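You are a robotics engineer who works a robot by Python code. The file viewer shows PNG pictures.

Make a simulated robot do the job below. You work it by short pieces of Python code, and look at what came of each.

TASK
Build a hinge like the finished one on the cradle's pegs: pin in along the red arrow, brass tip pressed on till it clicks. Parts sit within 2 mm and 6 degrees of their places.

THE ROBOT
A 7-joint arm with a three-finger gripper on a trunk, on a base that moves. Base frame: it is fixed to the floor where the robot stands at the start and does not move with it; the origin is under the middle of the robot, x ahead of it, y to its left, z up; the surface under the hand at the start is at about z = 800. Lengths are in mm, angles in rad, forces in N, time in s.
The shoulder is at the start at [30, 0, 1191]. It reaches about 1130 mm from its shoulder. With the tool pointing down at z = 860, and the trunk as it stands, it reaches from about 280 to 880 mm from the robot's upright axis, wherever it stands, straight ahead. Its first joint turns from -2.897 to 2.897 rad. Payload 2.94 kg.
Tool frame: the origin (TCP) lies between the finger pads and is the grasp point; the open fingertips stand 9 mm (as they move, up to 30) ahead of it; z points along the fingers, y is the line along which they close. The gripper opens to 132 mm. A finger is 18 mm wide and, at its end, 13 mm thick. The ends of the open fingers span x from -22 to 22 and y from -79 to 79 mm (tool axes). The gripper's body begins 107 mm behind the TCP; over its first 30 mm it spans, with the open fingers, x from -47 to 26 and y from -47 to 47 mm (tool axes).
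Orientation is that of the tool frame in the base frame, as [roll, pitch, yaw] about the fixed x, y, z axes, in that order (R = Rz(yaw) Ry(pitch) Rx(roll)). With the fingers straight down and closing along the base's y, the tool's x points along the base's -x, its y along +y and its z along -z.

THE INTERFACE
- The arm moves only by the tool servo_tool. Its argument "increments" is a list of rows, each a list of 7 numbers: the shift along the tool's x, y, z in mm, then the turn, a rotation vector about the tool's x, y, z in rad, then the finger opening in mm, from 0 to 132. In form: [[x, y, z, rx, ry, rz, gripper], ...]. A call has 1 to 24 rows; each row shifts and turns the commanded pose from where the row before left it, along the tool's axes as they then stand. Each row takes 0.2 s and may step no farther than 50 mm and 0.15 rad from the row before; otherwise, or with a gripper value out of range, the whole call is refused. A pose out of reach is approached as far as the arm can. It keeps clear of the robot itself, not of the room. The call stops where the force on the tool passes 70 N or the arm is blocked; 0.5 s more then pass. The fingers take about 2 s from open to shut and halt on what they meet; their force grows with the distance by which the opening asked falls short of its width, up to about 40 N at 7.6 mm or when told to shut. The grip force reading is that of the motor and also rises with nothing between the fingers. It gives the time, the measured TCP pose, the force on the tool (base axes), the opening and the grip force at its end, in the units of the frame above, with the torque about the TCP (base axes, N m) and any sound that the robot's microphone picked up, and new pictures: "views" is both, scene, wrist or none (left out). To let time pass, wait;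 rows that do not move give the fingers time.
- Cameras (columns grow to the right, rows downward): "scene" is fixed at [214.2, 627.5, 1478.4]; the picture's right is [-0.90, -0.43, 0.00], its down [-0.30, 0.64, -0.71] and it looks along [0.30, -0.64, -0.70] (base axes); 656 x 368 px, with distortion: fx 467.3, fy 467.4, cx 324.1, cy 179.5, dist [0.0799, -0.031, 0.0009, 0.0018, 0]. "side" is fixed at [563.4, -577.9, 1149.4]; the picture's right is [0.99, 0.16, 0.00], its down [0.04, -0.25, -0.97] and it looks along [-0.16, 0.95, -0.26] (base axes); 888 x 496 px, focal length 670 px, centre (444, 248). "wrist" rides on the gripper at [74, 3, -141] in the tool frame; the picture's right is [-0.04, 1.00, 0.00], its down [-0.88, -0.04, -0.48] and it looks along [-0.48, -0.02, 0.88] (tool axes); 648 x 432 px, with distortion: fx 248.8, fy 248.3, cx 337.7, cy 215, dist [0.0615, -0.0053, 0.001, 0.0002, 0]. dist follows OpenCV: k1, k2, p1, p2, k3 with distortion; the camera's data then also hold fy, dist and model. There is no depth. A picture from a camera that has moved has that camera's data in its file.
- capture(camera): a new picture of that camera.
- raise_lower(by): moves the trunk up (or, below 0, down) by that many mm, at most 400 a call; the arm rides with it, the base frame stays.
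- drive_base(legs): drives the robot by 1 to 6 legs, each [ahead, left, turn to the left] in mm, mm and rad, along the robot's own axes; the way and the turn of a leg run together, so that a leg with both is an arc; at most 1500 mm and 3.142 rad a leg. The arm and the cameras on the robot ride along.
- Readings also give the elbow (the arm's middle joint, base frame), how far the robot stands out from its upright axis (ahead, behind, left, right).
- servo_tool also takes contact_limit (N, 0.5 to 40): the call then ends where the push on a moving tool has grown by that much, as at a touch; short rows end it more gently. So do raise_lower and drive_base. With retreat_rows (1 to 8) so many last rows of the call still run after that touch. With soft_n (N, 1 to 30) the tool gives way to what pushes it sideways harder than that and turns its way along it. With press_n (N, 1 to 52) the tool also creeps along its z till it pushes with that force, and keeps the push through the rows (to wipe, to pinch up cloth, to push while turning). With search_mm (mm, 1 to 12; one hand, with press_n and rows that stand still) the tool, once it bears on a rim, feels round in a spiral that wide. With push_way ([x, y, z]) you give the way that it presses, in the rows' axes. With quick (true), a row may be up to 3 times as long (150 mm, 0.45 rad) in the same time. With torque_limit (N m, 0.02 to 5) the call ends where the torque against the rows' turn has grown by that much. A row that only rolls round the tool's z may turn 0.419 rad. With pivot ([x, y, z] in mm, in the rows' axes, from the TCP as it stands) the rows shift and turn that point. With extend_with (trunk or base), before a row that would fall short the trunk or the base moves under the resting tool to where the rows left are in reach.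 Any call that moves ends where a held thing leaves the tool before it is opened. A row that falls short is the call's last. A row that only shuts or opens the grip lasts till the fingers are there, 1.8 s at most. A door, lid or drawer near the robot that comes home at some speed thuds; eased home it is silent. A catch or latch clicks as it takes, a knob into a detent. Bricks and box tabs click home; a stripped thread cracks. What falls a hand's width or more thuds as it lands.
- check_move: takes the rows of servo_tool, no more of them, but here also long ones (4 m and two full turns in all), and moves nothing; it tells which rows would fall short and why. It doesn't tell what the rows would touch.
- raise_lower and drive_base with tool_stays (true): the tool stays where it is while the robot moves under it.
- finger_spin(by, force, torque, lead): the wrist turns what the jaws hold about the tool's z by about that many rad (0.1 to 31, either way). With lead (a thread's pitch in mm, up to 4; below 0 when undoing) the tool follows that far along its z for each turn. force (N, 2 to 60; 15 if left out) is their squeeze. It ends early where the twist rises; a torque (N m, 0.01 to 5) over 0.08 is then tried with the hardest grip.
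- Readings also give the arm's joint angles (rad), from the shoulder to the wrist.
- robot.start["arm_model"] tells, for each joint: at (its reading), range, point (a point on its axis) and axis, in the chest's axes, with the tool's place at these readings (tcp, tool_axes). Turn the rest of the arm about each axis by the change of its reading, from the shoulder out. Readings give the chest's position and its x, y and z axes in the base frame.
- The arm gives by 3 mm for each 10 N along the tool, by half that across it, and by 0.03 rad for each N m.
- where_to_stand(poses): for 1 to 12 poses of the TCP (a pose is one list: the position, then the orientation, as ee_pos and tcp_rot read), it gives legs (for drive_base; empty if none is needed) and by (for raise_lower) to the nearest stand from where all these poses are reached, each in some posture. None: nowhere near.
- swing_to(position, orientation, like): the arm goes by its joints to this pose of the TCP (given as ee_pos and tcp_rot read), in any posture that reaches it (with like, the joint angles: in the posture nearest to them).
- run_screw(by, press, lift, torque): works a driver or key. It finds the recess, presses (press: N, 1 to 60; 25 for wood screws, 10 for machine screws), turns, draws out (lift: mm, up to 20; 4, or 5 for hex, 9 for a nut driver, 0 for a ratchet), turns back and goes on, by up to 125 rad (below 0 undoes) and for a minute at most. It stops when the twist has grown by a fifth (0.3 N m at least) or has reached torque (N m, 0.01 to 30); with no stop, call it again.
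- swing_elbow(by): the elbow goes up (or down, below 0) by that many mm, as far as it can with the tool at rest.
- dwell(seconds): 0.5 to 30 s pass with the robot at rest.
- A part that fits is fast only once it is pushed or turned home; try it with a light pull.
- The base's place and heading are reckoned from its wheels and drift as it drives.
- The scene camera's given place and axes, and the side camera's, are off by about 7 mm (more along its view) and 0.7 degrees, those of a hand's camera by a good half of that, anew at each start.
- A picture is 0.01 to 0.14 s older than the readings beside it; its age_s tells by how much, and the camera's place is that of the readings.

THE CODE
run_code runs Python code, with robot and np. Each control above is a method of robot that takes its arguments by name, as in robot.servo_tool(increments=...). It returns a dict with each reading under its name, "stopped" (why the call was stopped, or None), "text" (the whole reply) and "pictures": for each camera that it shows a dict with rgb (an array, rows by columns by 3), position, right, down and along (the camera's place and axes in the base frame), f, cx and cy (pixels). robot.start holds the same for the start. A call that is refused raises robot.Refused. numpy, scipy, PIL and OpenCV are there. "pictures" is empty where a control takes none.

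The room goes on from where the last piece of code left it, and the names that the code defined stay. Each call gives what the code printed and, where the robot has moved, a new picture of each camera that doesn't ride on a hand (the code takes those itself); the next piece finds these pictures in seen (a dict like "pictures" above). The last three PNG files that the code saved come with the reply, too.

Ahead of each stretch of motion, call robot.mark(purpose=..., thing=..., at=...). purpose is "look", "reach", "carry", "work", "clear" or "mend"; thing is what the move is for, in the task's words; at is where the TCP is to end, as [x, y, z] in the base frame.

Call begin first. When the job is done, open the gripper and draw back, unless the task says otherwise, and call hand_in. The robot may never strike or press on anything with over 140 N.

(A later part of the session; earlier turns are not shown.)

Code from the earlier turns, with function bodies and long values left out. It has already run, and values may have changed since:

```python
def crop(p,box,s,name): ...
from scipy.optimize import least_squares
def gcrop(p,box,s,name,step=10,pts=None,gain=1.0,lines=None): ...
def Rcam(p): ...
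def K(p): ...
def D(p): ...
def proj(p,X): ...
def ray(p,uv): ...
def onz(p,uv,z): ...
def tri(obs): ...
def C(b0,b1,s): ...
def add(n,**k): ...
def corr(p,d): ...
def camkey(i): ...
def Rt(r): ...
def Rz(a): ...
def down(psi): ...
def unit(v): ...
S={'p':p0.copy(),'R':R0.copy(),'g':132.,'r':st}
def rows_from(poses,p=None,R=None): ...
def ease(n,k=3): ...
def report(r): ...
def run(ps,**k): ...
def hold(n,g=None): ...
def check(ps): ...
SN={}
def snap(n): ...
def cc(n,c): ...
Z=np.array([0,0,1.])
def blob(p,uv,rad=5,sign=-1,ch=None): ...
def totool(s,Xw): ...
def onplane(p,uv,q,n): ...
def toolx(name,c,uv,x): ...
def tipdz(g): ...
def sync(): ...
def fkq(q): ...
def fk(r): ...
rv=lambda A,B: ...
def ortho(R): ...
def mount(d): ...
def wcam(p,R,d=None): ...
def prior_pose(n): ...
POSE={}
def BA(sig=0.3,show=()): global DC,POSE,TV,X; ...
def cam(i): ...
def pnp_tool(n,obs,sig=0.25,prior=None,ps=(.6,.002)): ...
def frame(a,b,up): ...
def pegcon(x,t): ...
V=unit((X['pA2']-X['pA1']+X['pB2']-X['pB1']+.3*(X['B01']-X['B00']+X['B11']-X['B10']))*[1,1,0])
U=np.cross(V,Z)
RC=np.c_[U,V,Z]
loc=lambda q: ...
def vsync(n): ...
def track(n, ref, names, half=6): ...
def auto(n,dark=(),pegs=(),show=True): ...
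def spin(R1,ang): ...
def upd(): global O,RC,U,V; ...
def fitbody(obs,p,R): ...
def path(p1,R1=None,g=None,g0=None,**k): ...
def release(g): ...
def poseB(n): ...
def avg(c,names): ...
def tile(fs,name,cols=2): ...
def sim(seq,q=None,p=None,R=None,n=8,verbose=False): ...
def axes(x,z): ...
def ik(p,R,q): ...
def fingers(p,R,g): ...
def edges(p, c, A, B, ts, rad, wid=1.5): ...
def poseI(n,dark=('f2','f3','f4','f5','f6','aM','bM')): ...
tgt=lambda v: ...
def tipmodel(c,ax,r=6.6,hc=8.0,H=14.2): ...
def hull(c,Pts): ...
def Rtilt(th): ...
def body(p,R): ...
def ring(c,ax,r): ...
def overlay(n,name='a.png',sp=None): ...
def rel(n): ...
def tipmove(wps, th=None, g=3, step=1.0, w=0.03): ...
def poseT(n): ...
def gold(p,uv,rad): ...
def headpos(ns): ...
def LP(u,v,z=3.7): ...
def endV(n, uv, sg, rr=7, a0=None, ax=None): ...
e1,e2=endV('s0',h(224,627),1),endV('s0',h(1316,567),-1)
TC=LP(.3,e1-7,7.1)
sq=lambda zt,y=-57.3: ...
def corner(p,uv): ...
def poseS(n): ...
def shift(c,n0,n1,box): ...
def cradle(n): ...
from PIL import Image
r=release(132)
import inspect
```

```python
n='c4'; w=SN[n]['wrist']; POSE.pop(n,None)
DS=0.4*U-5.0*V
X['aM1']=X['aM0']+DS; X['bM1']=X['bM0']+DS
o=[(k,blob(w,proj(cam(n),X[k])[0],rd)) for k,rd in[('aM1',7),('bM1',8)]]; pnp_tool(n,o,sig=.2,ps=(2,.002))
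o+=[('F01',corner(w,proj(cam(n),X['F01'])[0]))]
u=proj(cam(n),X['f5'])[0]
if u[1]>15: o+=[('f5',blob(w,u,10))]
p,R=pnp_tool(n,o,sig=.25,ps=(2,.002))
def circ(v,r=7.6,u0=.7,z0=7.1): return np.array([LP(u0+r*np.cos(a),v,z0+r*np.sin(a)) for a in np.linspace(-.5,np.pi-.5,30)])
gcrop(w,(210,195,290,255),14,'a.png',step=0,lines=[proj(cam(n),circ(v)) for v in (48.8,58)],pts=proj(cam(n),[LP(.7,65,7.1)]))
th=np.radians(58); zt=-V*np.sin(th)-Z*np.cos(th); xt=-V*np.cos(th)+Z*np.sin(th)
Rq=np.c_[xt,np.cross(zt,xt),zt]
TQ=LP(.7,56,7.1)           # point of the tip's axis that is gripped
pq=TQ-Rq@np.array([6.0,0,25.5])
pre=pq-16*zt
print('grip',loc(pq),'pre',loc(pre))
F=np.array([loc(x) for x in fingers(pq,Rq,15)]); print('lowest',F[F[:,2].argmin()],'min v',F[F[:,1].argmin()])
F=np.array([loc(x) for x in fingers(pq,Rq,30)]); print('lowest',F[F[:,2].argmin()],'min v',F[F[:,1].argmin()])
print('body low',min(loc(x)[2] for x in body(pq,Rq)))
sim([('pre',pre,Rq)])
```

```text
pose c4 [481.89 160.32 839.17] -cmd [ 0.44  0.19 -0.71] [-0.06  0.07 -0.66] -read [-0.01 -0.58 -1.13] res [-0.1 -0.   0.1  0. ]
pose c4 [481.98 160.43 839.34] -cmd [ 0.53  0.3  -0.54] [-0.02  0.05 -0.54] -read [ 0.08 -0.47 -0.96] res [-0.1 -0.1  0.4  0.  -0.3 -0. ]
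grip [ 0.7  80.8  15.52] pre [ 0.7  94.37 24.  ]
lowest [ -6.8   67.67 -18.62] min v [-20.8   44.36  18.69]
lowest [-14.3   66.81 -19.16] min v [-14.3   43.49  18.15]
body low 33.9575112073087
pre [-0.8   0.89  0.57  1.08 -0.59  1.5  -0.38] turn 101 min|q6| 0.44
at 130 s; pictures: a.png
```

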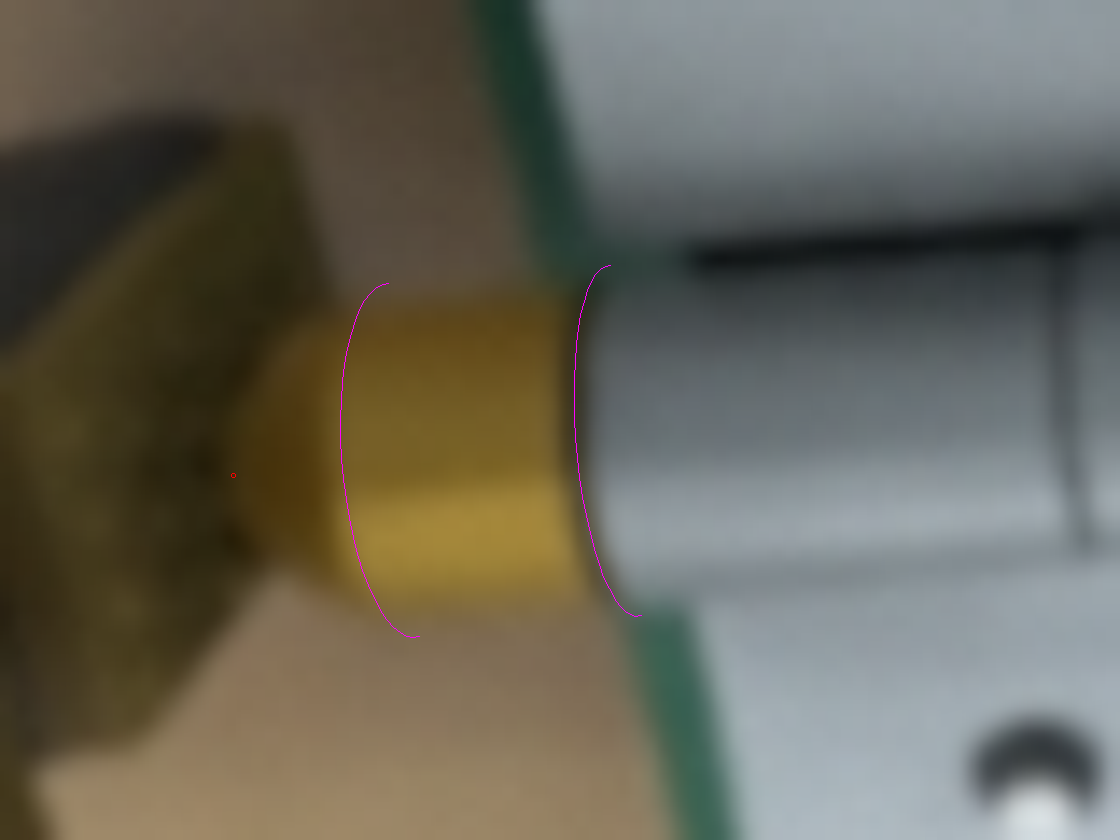

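```python
S0=dict(S)
ax=-S['R'][:,2]
up=[(S['p']+ax*d-0.6*V*min(1,d/4),S['R'].copy(),132.0) for d in (4,12,23,35)]
S['p'],S['R'],S['g']=up[-1]
sw=path(pre,Rq,g=28,g0=132,ctrl=[up[-1][0]+ax*35,pre-50*zt+8*Z],v=30,w=0.145,rs=(0,0.85),gs=(0.12,0.8),k=2)
S.update(S0)
ps=up+sw; print(len(ps))
def clear(P):
    L=np.array([loc(x) for x in P]); out=[]
    for lo,hi in [((-50,-51,-25),(50,50,6.5)),((-7,-66,0),(8,65,14.2)),((-42,-61,-25),(42,59,-18)),((-300,-300,-60),(300,300,-25.6)),((-60,120,-30),(140,220,-14))]:
        d=np.maximum(np.maximum(np.array(lo)-L,L-np.array(hi)),0); out.append(np.linalg.norm(d,axis=1).min())
    return np.round(out,1)
for p_,R_,g_ in ps: print(np.round(loc(p_),1),round(g_),clear(fingers(p_,R_,g_)),clear(fingers(p_,R_,min(132,g_+35))),clear(body(p_,R_)).min())
check(ps)
```

```text
20
[ 0.3 -0.5  8.8] 132 [14.3  0.2 13.2 17.6 36.3] [14.3  0.2 13.2 17.6 36.3] 97.8
[ 0.3  0.4 16.8] 132 [15.2  0.2 21.  25.6 37.6] [15.2  0.2 21.  25.6 37.6] 105.6
[ 0.4  1.5 27.7] 132 [17.6  1.3 31.9 36.5 42. ] [17.6  1.3 31.9 36.5 42. ] 116.4
[ 0.5  2.8 39.6] 132 [25.5 11.1 43.8 48.4 49.1] [25.5 11.1 43.8 48.4 49.1] 128.2
[ 0.5  3.9 43.9] 132 [27.7 13.5 46.2 50.2 49.8] [27.7 13.5 46.2 50.2 49.8] 130.0
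[ 0.5  9.6 50.5] 132 [32.8 18.1 50.3 52.2 48.8] [32.8 18.1 50.3 52.2 48.8] 132.0
[ 0.5 17.4 54.6] 125 [32.1 17.3 48.7 49.3 46.1] [37.3 22.5 53.2 52.5 46.5] 132.7
[ 0.6 25.9 57. ] 115 [29.5 17.4 45.8 45.9 44.4] [41.1 28.8 55.7 52.1 44.1] 133.5
[ 0.6 34.6 58.4] 104 [27.8 19.4 43.7 43.7 44.2] [44.4 35.8 57.8 51.6 42.4] 134.8
[ 0.6 43.4 59.1] 94 [26.4 21.7 42.4 42.6 45.3] [45.1 41.  57.9 50.2 40.9] 137.0
[ 0.6 52.3 59. ] 84 [25.9 23.2 41.8 42.5 47.2] [41.2 41.1 53.7 47.2 40. ] 135.6
[ 0.6 61.1 58.4] 74 [26.1 23.7 41.8 43.2 49.4] [37.9 41.  50.7 45.8 41.2] 127.0
[ 0.6 69.8 57.2] 64 [22.1 23.1 42.2 44.3 51.5] [31.  40.3 48.9 45.5 43.5] 118.0
[ 0.7 78.4 55.3] 53 [20.7 21.5 42.1 45.5 52.7] [25.6 38.6 47.7 45.8 46.1] 108.5
[ 0.7 86.8 52.6] 43 [22.8 17.7 39.5 45.  52.7] [25.5 34.5 43.3 46.2 48.3] 98.7
[ 0.7 94.7 48.7] 33 [28.4 15.5 39.  40.  46.1] [29.5 29.4 40.6 42.5 48.7] 88.3
[  0.7 101.2  42.8] 28 [32.2 17.3 38.4 33.8 36.3] [33.1 29.  39.4 34.6 36.8] 76.5
[  0.7 102.4  34.3] 28 [29.3 14.  34.4 25.3 28.5] [30.3 27.4 35.4 25.8 28.4] 66.7
[ 0.7 97.6 27. ] 28 [21.1  8.3 26.8 17.9 24.8] [22.1 24.8 27.8 18.5 24.7] 59.4
[ 0.7 94.4 24. ] 28 [16.7  6.9 22.7 15.  23.8] [17.8 24.1 23.7 15.5 23.8] 56.4
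every row is in reach
at 130 s; pictures: scene, side
```

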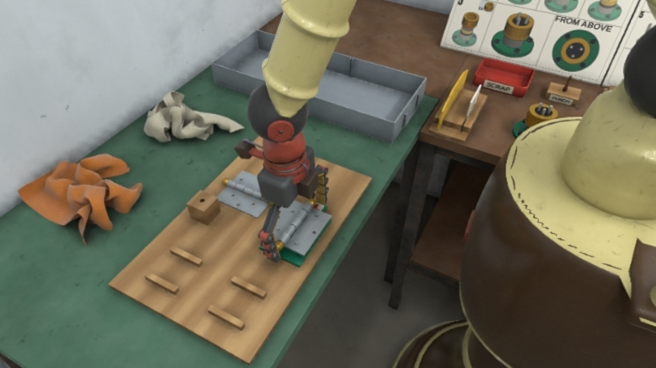

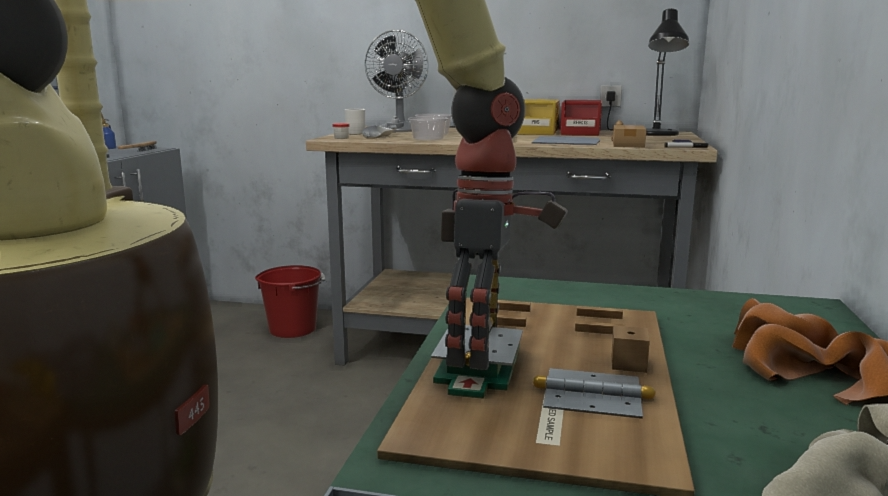

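```python
robot.mark(purpose='clear',thing='pin',at=up[-1][0].tolist())
r=run(up)
assert not r['stopped'] and r['finger_gap']>130 and np.linalg.norm(r['wrist_force'])<2.0
robot.mark(purpose='reach',thing='brass tip',at=pq.tolist())
r=run(sw)
snap('q0'); cradle('q0')
Image.fromarray(SN['q0']['wrist']['rgb']).resize((1296,864),Image.BICUBIC).save('a.png')
gcrop(SN['q0']['side'],(420,290,540,400),8,'b.png',step=0)
```

```text
t 131.2 ee [480.8 161.6 873.9] ee-cmd [-1.   -1.59 -0.79] drot(deg) [-0.02  0.07 -0.6 ] F [-0.4, -0.2, 0.2] T [0.0, -0.03, -0.01] gap 132.1 0.0 stopped None
  q [-0.396, 0.358, 0.541, 1.819, -0.201, 0.48, -2.496] ["joints allow a turn about the tool's z of: [5.411, -0.524]"]
t 135.0 ee [488.2 253.3 857.4] ee-cmd [ 0.74 -1.32 -1.65] drot(deg) [-0.28 -0.15 -0.47] F [0.4, -0.4, -0.1] T [-0.01, -0.01, 0.01] gap 28.2 0.1 stopped None
  q [-0.794, 0.881, 0.541, 1.117, -0.59, 1.499, -0.374] ["joints allow a turn about the tool's z of: [3.491, -2.618]"]
q0 cradle shift (U,V) [array([ 0.6 , -0.92]), array([ 0.57, -1.23]), array([ 0.06, -0.92])]
at 135 s; pictures: scene, side, a.png, b.png
```

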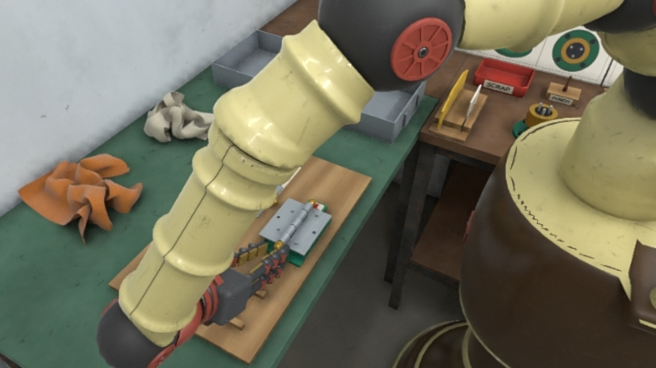

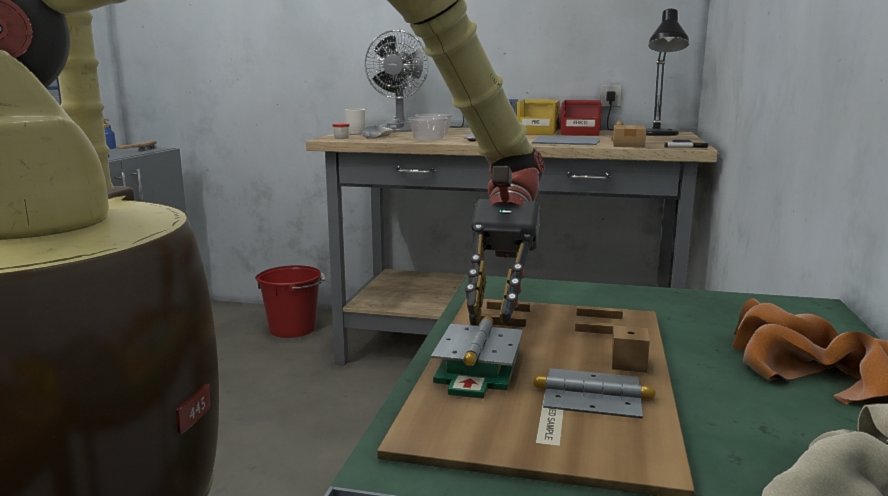

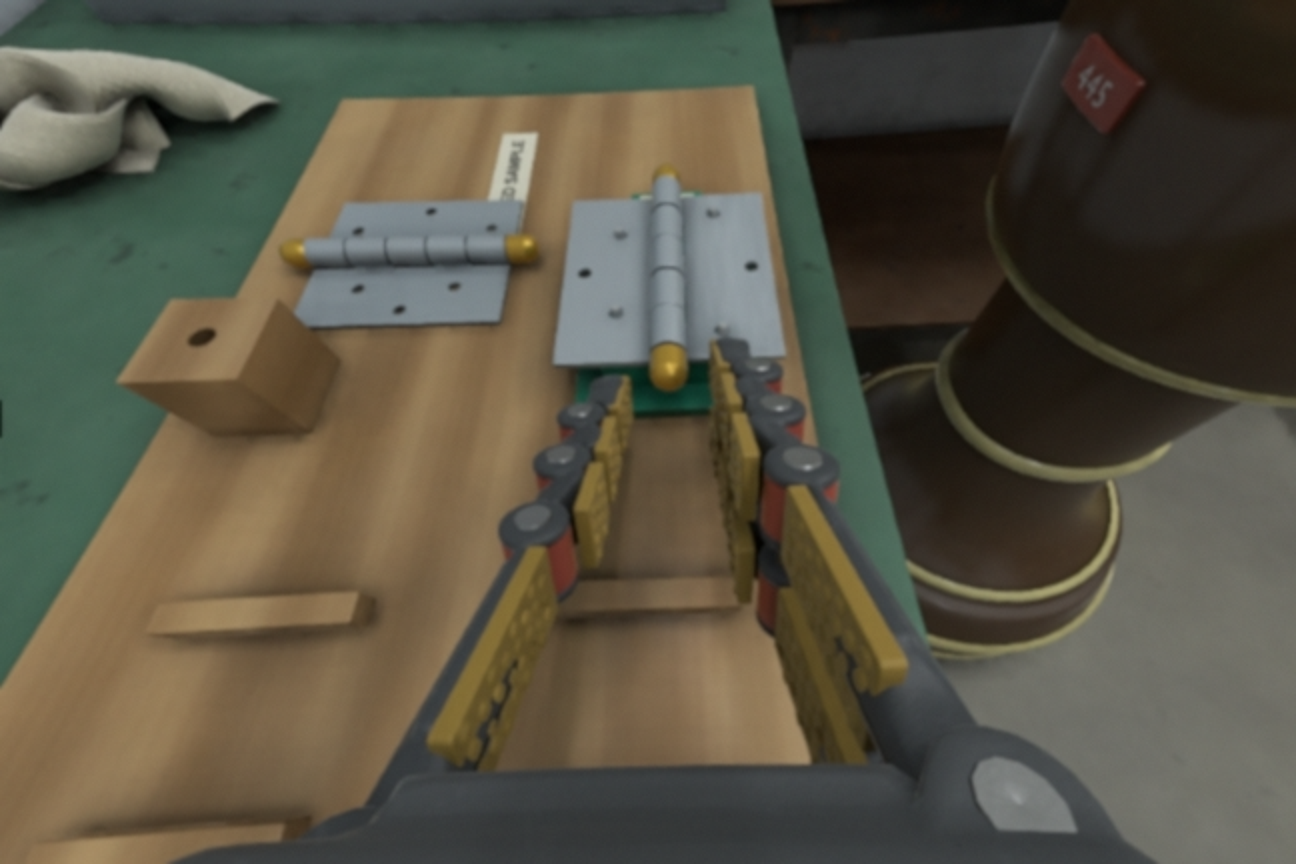

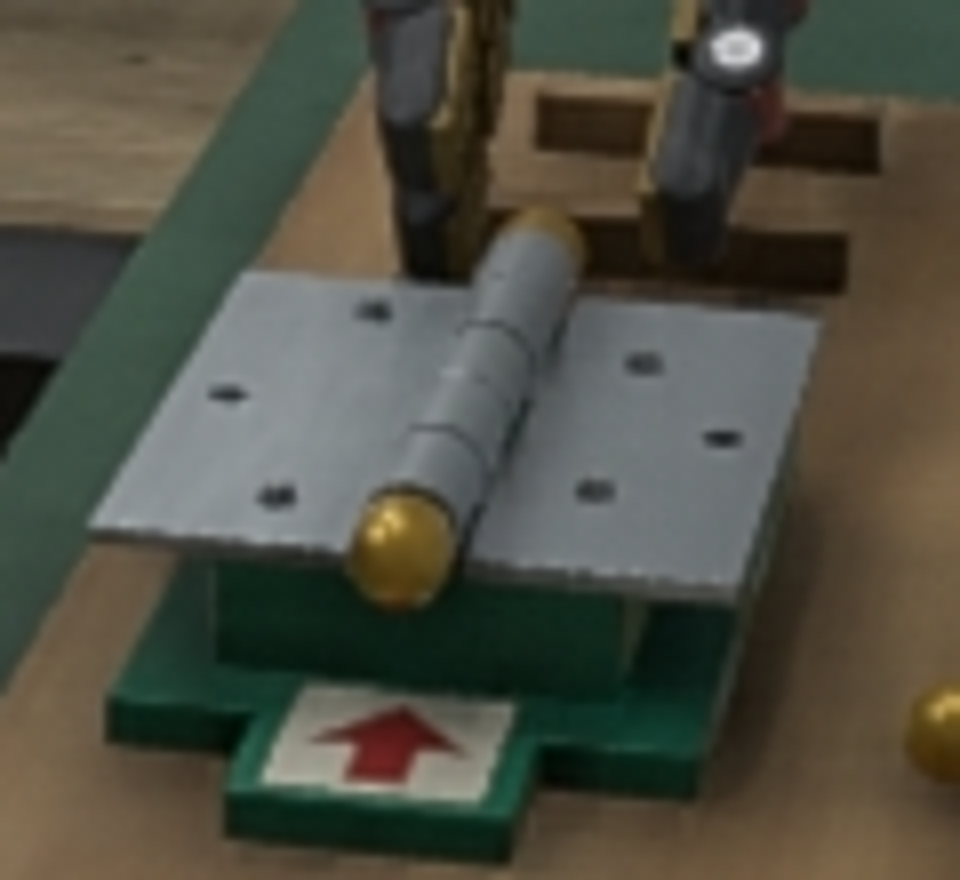

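```python
def poseQ(n):
    w=SN[n]['wrist']; POSE.pop(n,None)
    for it in range(2):
        ob=[(k,blob(w,proj(cam(n),X[k])[0],rd)) for k,rd in[('f2',4),('f4',5),('f5',5),('f6',5),('aM1',6),('bM1',6),('hole',10)]]
        pnp_tool(n,ob,sig=.15,ps=(1.5,.003))
    return POSE[n]
p,R=poseQ('q0')
print('TQ in tool',(TQ-p)@R)
gcrop(SN['q0']['wrist'],(290,140,390,220),12,'a.png',step=0,lines=[proj(cam('q0'),circ(v,6.5)) for v in (49.5,58.5)],pts=proj(cam('q0'),[LP(.7,58.5,7.1)]+[p+R@np.array(a) for a in ((9,-14.1,16.9+tipdz(28)),(22,14.1,16.9+tipdz(28)))]))
```

```text
pose q0 [487.28 254.78 859.27] -cmd [-0.18  0.16  0.22] [-0.25 -0.19 -0.44] -read [-0.92  1.48  1.87] res [ 0.1 -0.  -0.1  0.2  0.   0.  -0.  -0.  -0.1  0.   0.1 -0.1 -0.  -0. ]
pose q0 [487.28 254.78 859.27] -cmd [-0.18  0.16  0.22] [-0.25 -0.19 -0.44] -read [-0.92  1.48  1.87] res [ 0.1 -0.  -0.1  0.2  0.   0.  -0.  -0.  -0.1  0.   0.1 -0.1 -0.  -0. ]
TQ in tool [ 5.72 -0.42 41.76]
at 135 s; pictures: a.png
```

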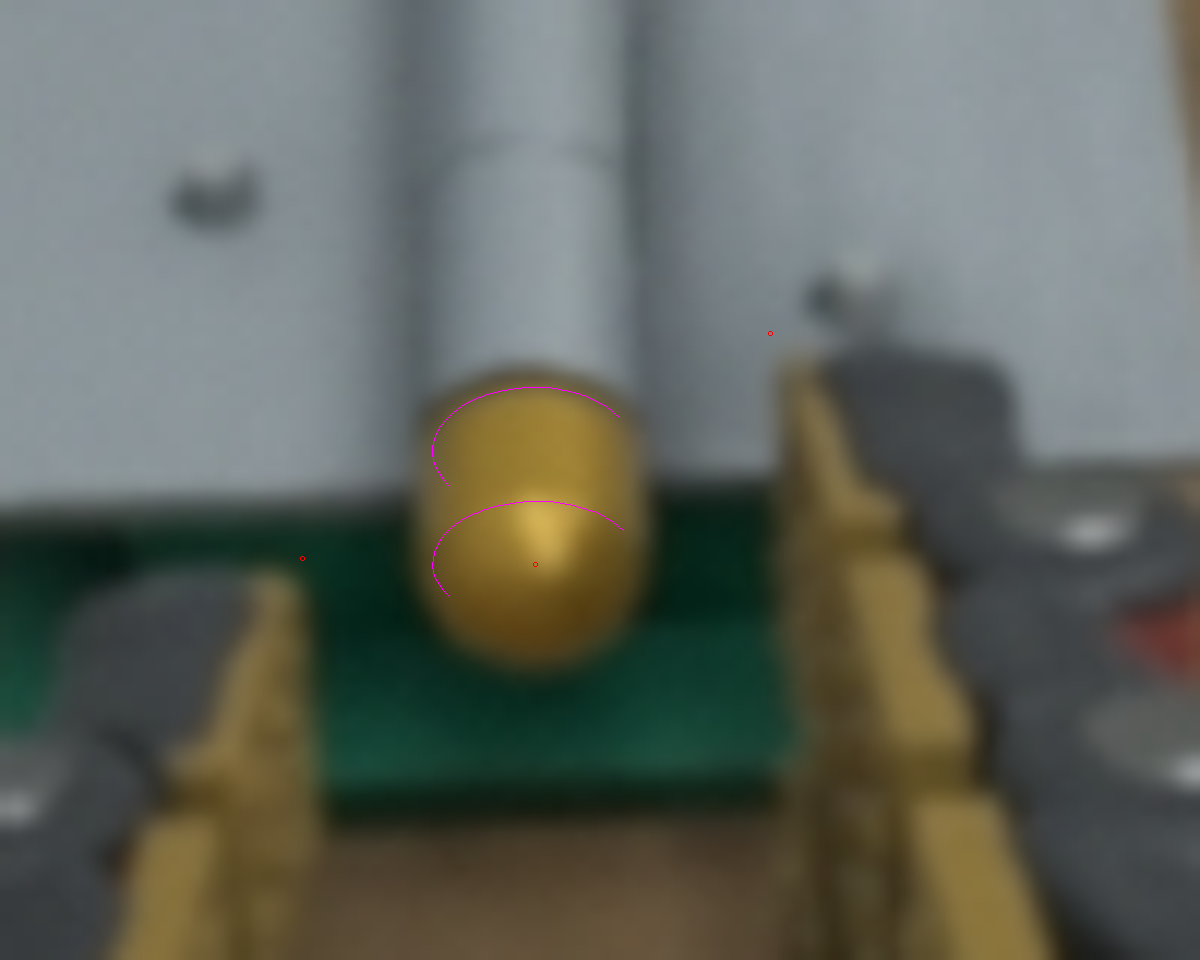

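```python
p1=S['p']+S['R']@np.array([-0.3,-0.5,16.3])
r=run(path(p1,None,g=21,g0=28,v=7,k=2))
snap('q1'); p,R=poseQ('q1'); print('TQ in tool',(TQ-p)@R)
gcrop(SN['q1']['wrist'],(290,150,390,230),12,'a.png',step=0)
gcrop(SN['q1']['scene'],(245,200,345,295),9,'c.png',step=0)
```

```text
t 136.2 ee [487.7 240.3 849.3] ee-cmd [ 0.55 -0.65 -0.86] drot(deg) [-0.35 -0.36 -0.53] F [0.1, -0.1, -0.2] T [0.02, 0.01, -0.01] gap 21.1 0.0 stopped None
  q [-0.782, 0.876, 0.557, 1.133, -0.604, 1.47, -0.358] ["joints allow a turn about the tool's z of: [3.316, -2.618]"]
pose q1 [487.17 241.48 849.67] -cmd [ 0.02  0.53 -0.49] [-0.21 -0.46 -0.48] -read [-0.53  1.18  0.37] res [ 0.2 -0.1 -0.   0.2 -0.  -0.  -0.1  0.  -0.1  0.   0.1 -0.1 -0.  -0. ]
pose q1 [487.17 241.48 849.67] -cmd [ 0.02  0.52 -0.49] [-0.2  -0.46 -0.48] -read [-0.53  1.18  0.37] res [ 0.1 -0.  -0.   0.2 -0.  -0.  -0.1  0.  -0.1  0.   0.1 -0.1 -0.  -0. ]
TQ in tool [ 6.92  0.34 25.41]
at 136 s; pictures: scene, side, a.png, c.png
```

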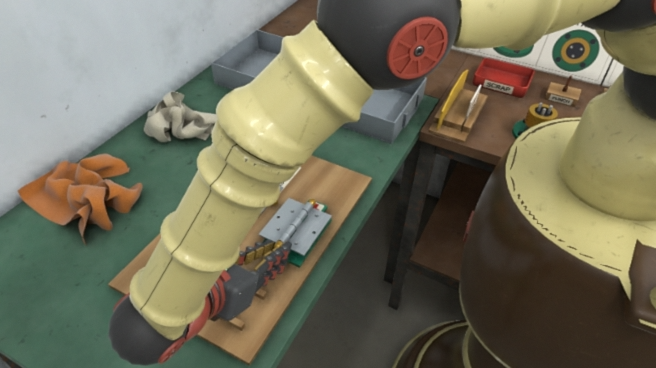

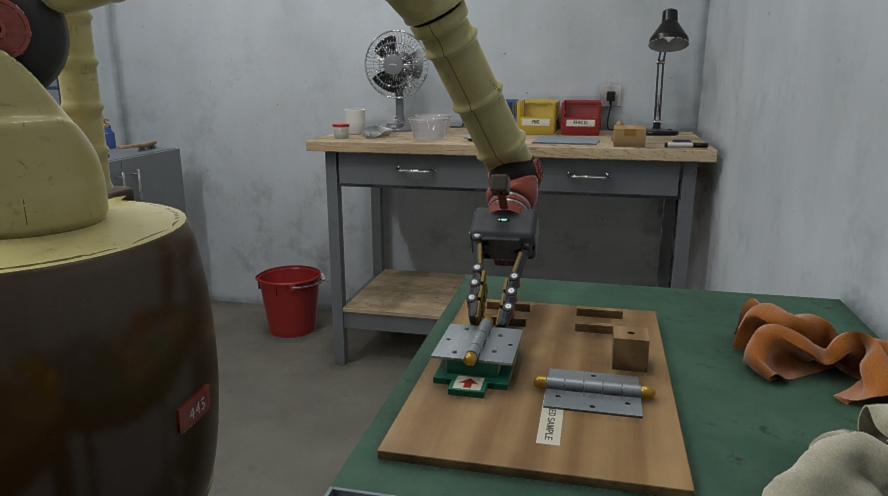

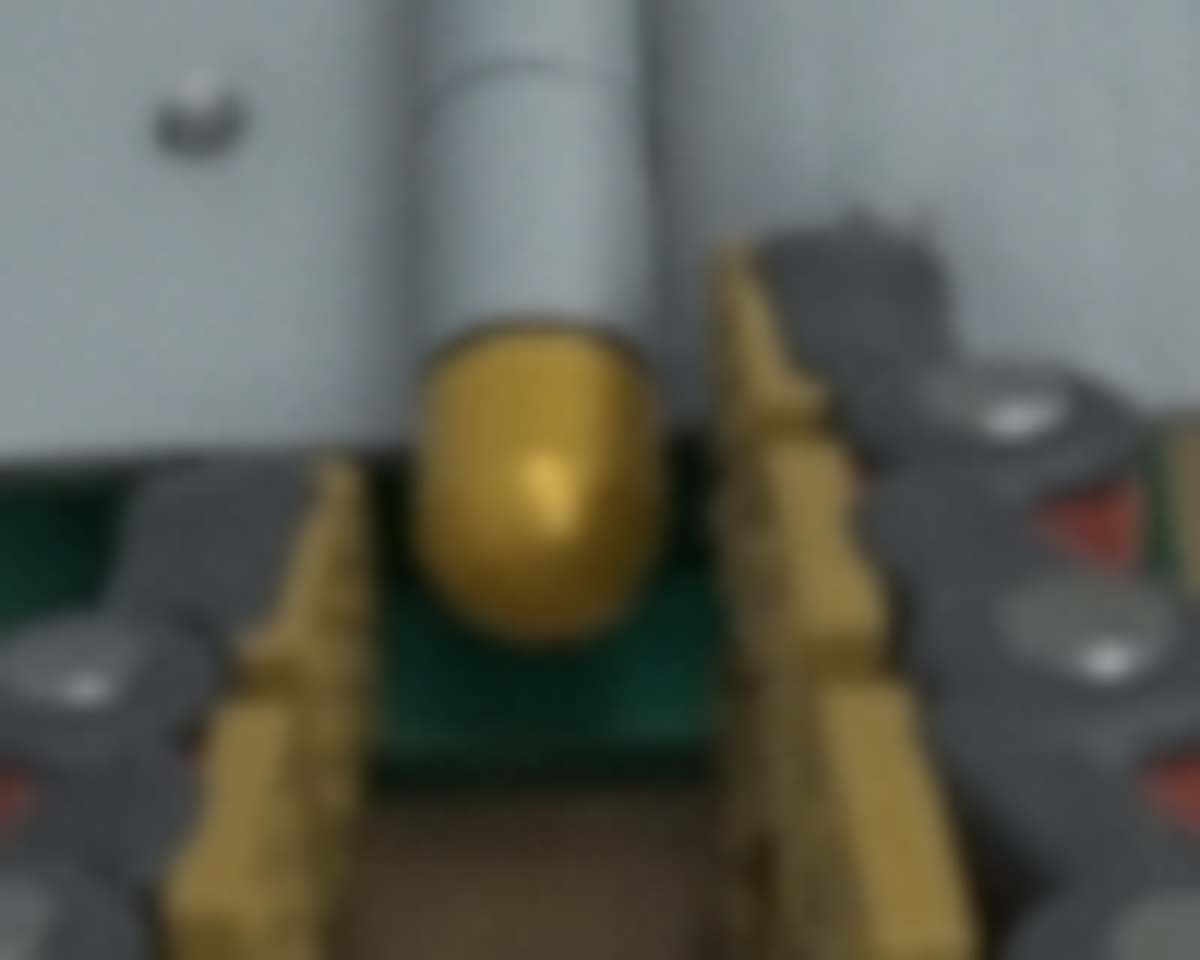

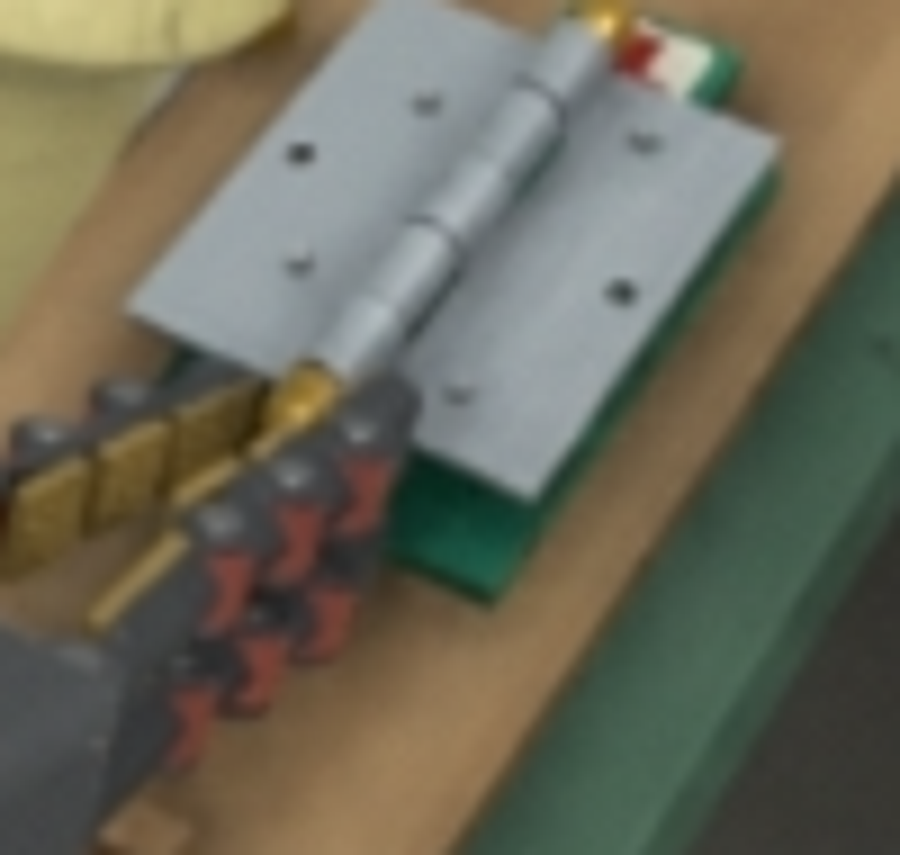

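```python
robot.mark(purpose='work',thing='brass tip',at=(S['p']+2*V).tolist())
r=run(hold(1,10.0))
snap('q2'); cradle('q2')
F0=np.array(r['wrist_force'])
if r['grip_force']>8 and np.linalg.norm(F0)<6:
    p0=S['p'].copy()
    r=run([(p0+d*V,S['R'].copy(),10.0) for d in (.4,.8,1.2,1.6,2.0,2.0,2.0)],contact_limit=3.5)
    snap('q3'); cradle('q3')
    gcrop(SN['q3']['wrist'],(290,150,390,230),12,'b.png',step=0)
    headpos(['q0','q1','q2','q3'])
gcrop(SN['q2']['wrist'],(290,150,390,230),12,'a.png',step=0)
```

```text
t 137.2 ee [488.2 240.1 849.6] ee-cmd [ 1.05 -0.85 -0.56] drot(deg) [-0.47 -0.35 -0.53] F [-0.2, -1.2, -0.2] T [0.01, -0.01, 0.0] gap 14.0 17.8 stopped None
  q [-0.782, 0.88, 0.557, 1.131, -0.604, 1.471, -0.36] ['mean force: [0.08, 0.02, 0.04]', "joints allow a turn about the tool's z of: [3.316, -2.618]"]
q2 cradle shift (U,V) [array([ 0.6 , -1.01]), array([ 0.58, -1.24]), array([-0.06, -1.03])]
t 138.8 ee [487.7 240.4 849.4] ee-cmd [ 0.43 -2.55 -0.76] drot(deg) [-0.46 -0.29 -0.57] F [-0.4, -3.3, -0.8] T [0.03, 0.01, 0.03] gap 13.8 17.6 stopped None
  q [-0.784, 0.881, 0.555, 1.129, -0.604, 1.475, -0.36] ['mean force: [-0.13, -3.11, 0.46]', "joints allow a turn about the tool's z of: [3.316, -2.618]"]
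q3 cradle shift (U,V) [array([ 0.61, -0.94]), array([ 0.57, -1.32]), array([-0.03, -0.94])]
q0 head side [469.66 358.74] scene [311.79 200.81]
q1 head side [469.66 358.72] scene [311.79 200.79]
q2 head side [469.63 358.75] scene [311.79 200.82]
q3 head side [469.79 358.64] scene [311.61 200.78]
at 139 s; pictures: scene, side, b.png, a.png
```

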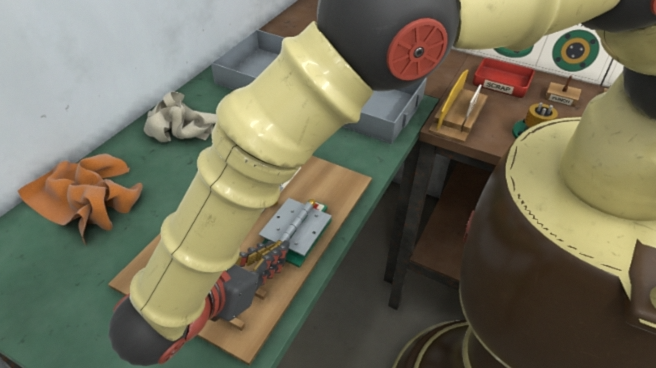

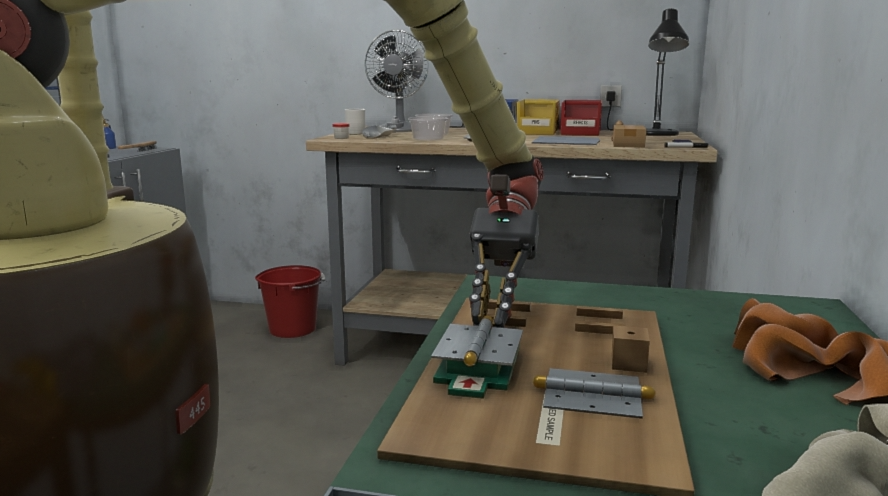

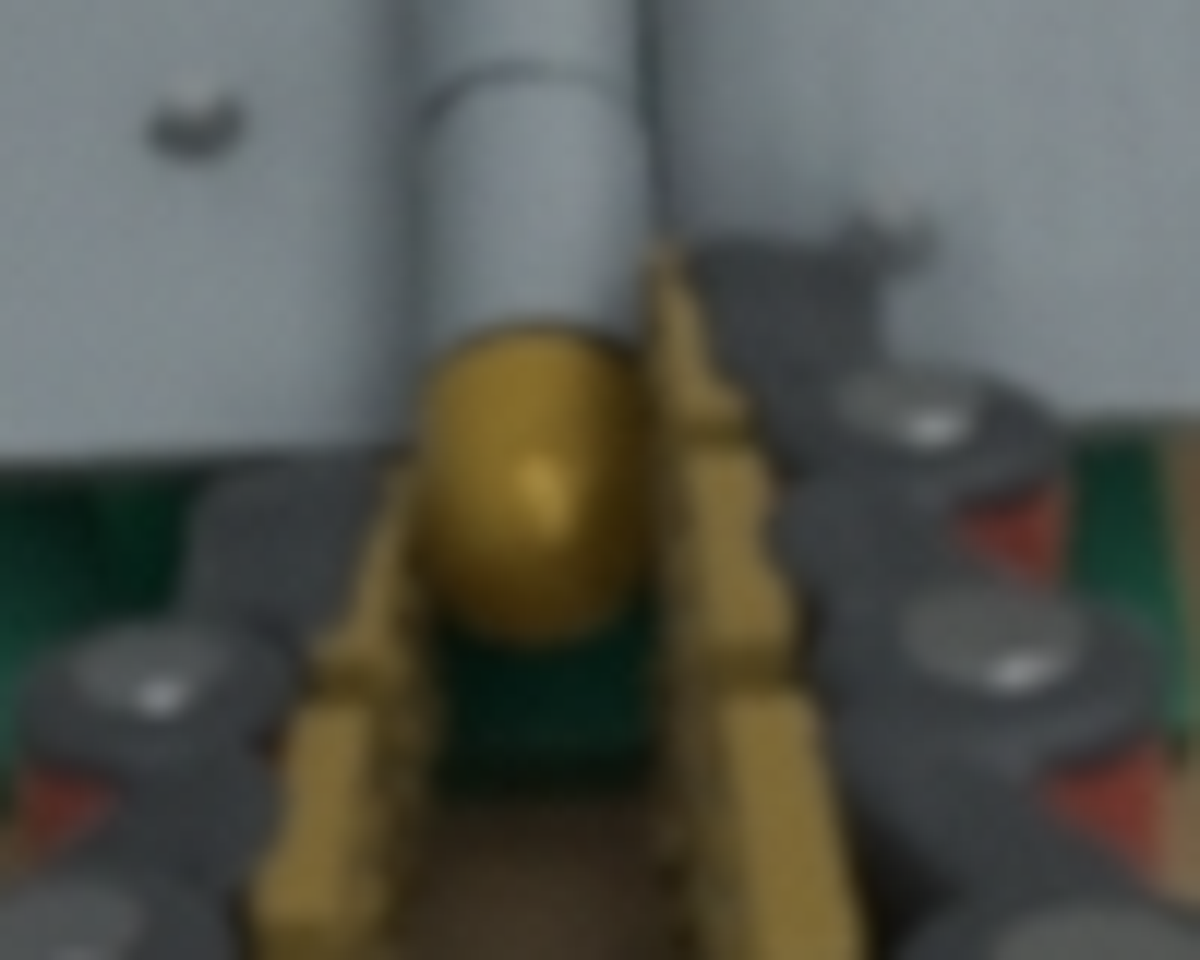

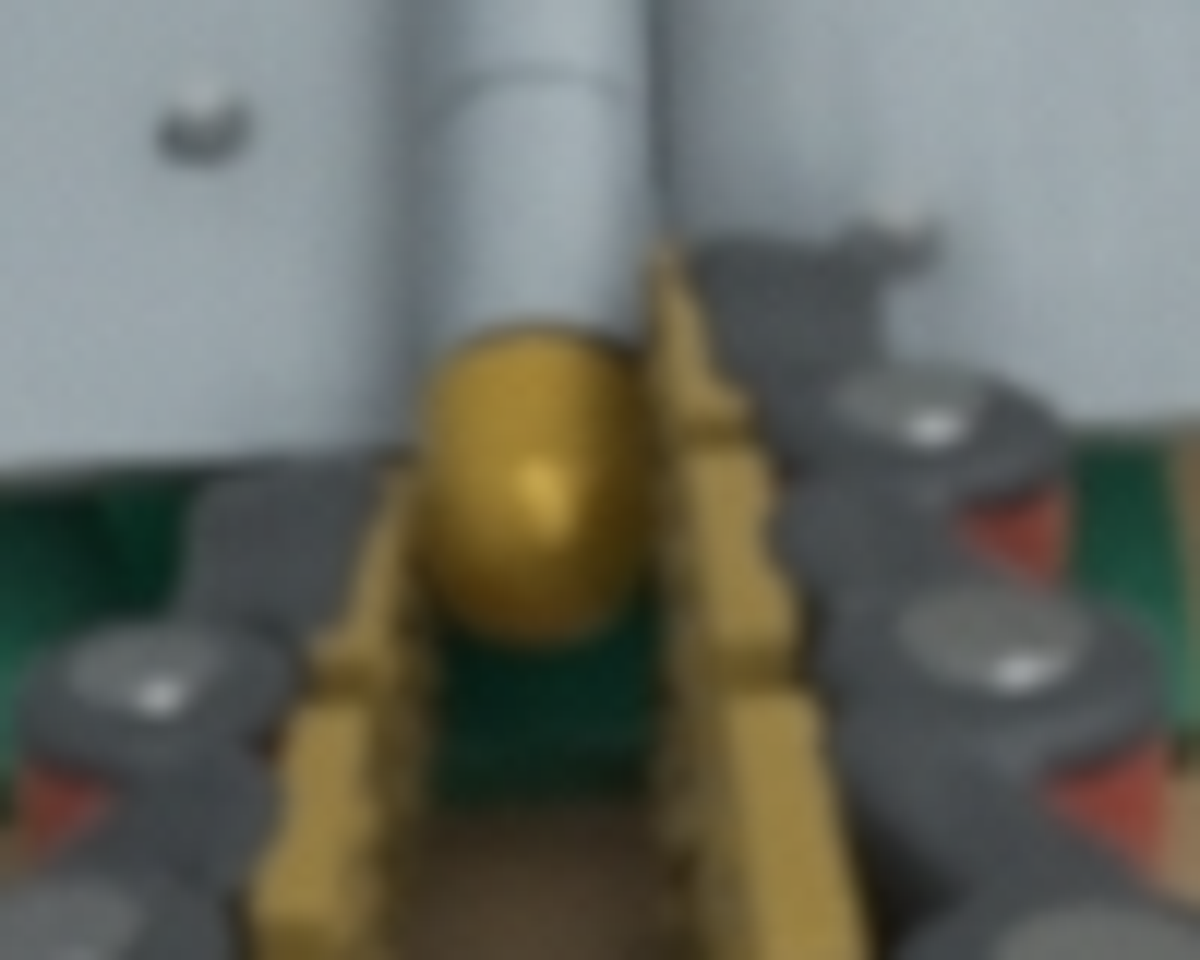

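```python
pe=S['p']-70*zt+100*Z
robot.mark(purpose='clear',thing='brass tip',at=pe.tolist())
r=release(30)
ps=path(pe,None,g=70,g0=30,ctrl=[S['p']-60*zt],v=30,gs=(0.25,0.8))
r=run(ps)
snap('z0'); cradle('z0'); headpos(['q3','z0'])
gcrop(SN['z0']['side'],(420,300,670,430),5,'b.png',step=0)
Image.fromarray(SN['z0']['wrist']['rgb']).resize((1296,864),Image.BICUBIC).save('a.png')
gcrop(SN['z0']['scene'],(245,185,345,280),9,'c.png',step=0)
```

```text
t 139.9 ee [488.1 242.4 849.7] ee-cmd [ 0.83 -0.55 -0.46] drot(deg) [-0.1  -0.07 -0.39] F [0.5, 0.2, 0.7] T [-0.01, -0.02, -0.01] gap 29.8 0.1 stopped None
  q [-0.782, 0.88, 0.553, 1.129, -0.599, 1.471, -0.368] ['mean force: [-0.41, -1.82, -0.13]', "joints allow a turn about the tool's z of: [3.316, -2.618]"]
t 141.9 ee [491.2 304.1 987.5] ee-cmd [0.42 1.89 0.25] drot(deg) [-0.4  -0.17 -0.02] F [0.1, -0.2, 0.2] T [0.0, 0.01, 0.03] gap 69.5 0.1 stopped None
  q [-0.841, 0.761, 0.449, 1.127, -0.56, 1.684, -0.459] ["joints allow a turn about the tool's z of: [3.491, -2.443]"]
z0 cradle shift (U,V) [array([ 0.62, -0.91]), array([ 0.53, -1.19]), array([ 0.25, -1.  ])]
q3 head side [469.79 358.64] scene [311.61 200.78]
z0 head side [469.81 358.74] scene [311.6  200.77]
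at 142 s; pictures: scene, side, b.png, a.png, c.png
```

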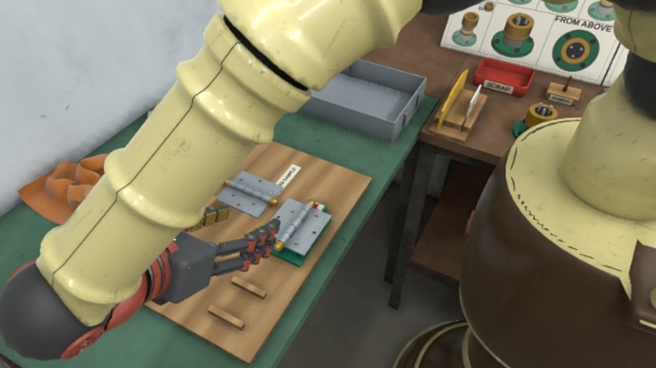

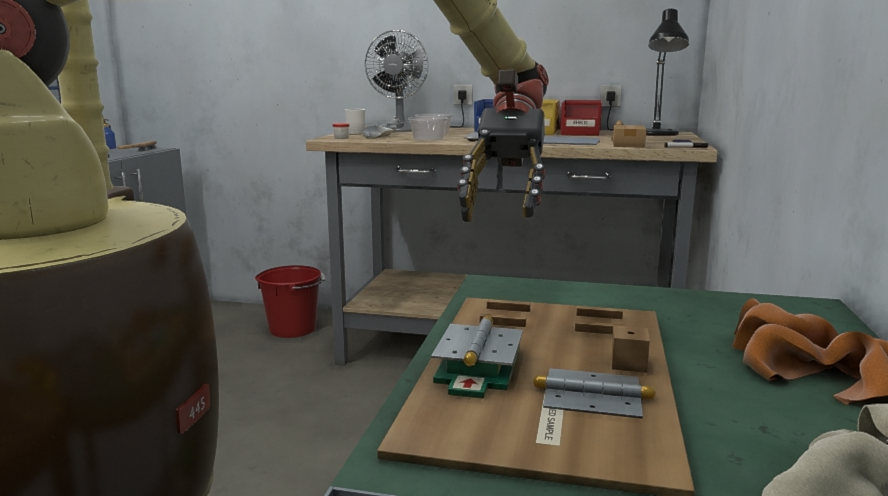

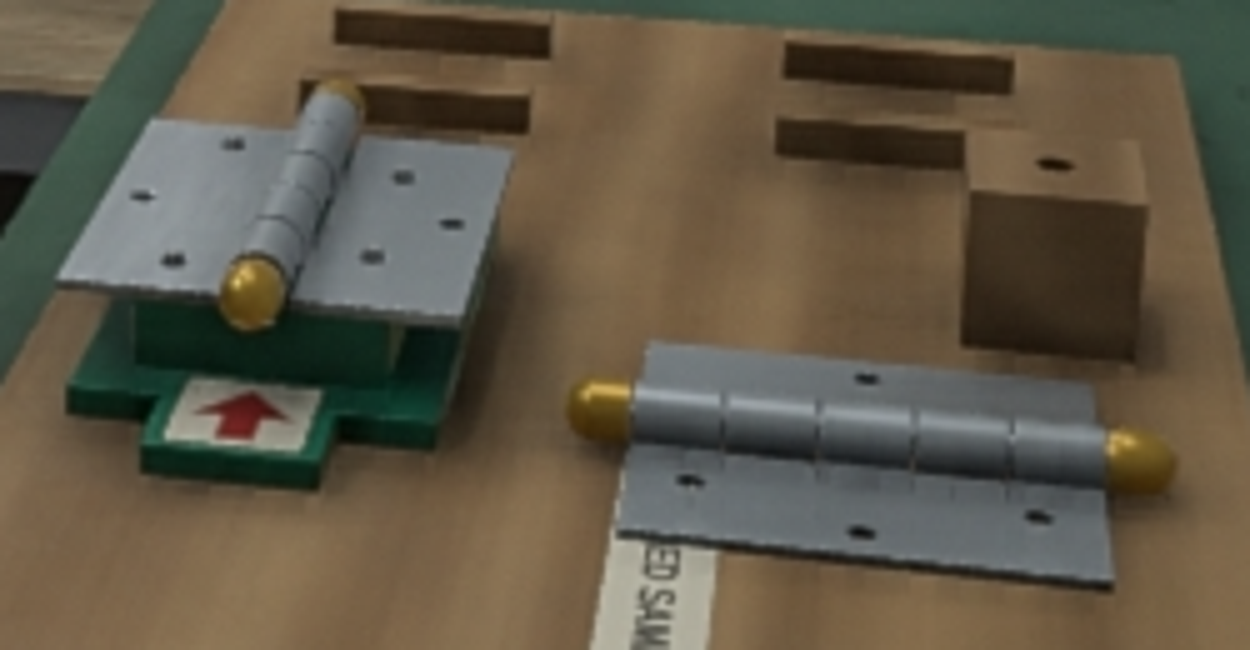

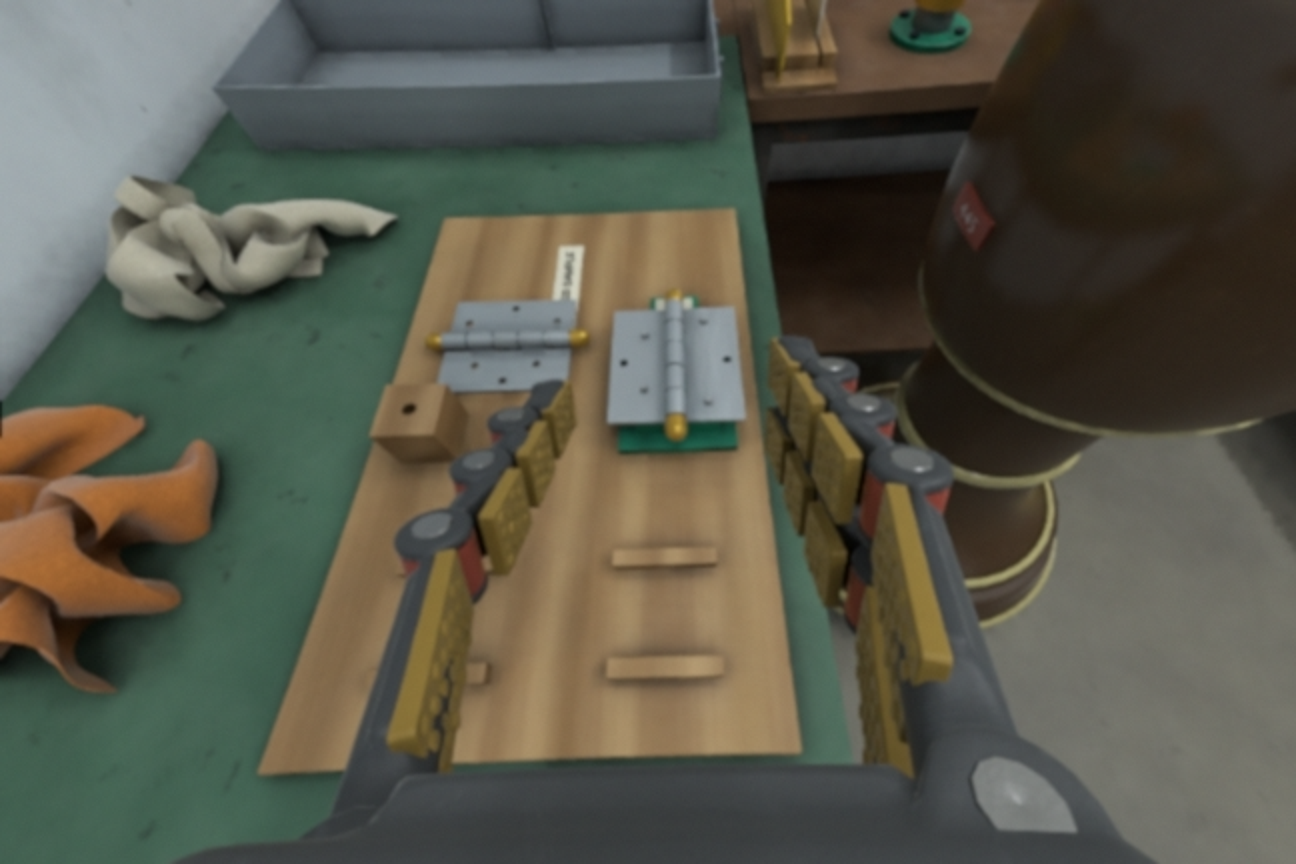

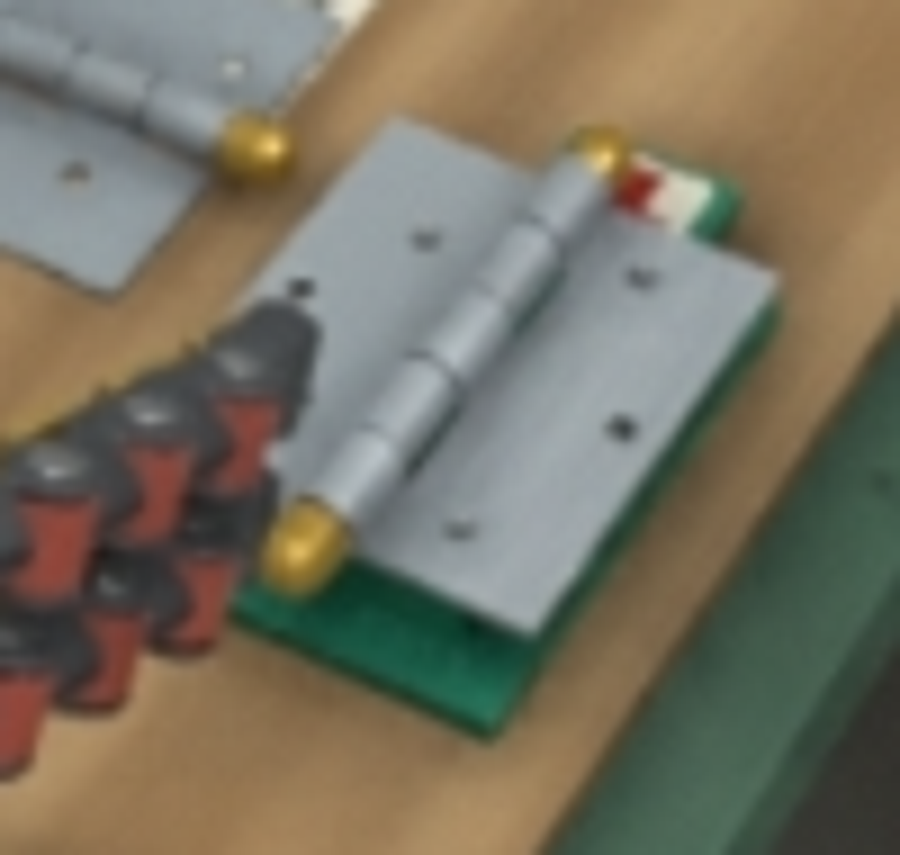

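```python
n='z0'
for k in ('aM1','bM1'):
    obs=[]
    for c,rd in (('side',4),('scene',3)):
        src=SN['q0'][c] if (c=='scene' and k=='bM1') else SN[n][c]
        obs.append((cam(c),blob(src,proj(cam(c),X[k])[0],rd)))
    o=least_squares(lambda P:np.concatenate([proj(c,P)[0]-np.array(u) for c,u in obs]),X[k])
    print(k,np.round(loc(o.x),2),np.round(o.fun,2))
a=robot.start['pictures']['side']['rgb']; b=SN[n]['side']['rgb']
Image.fromarray(np.vstack([a[240:,300:],b[240:,300:]])).resize((1176,1024),Image.BICUBIC).save('a.png')
```

```text
aM1 [-36.97  -1.1    3.65] [ 0.1  -0.02  0.14  0.04]
bM1 [37.59 -1.24  3.31] [-0.03  0.01 -0.05 -0.02]
at 142 s; pictures: a.png
```

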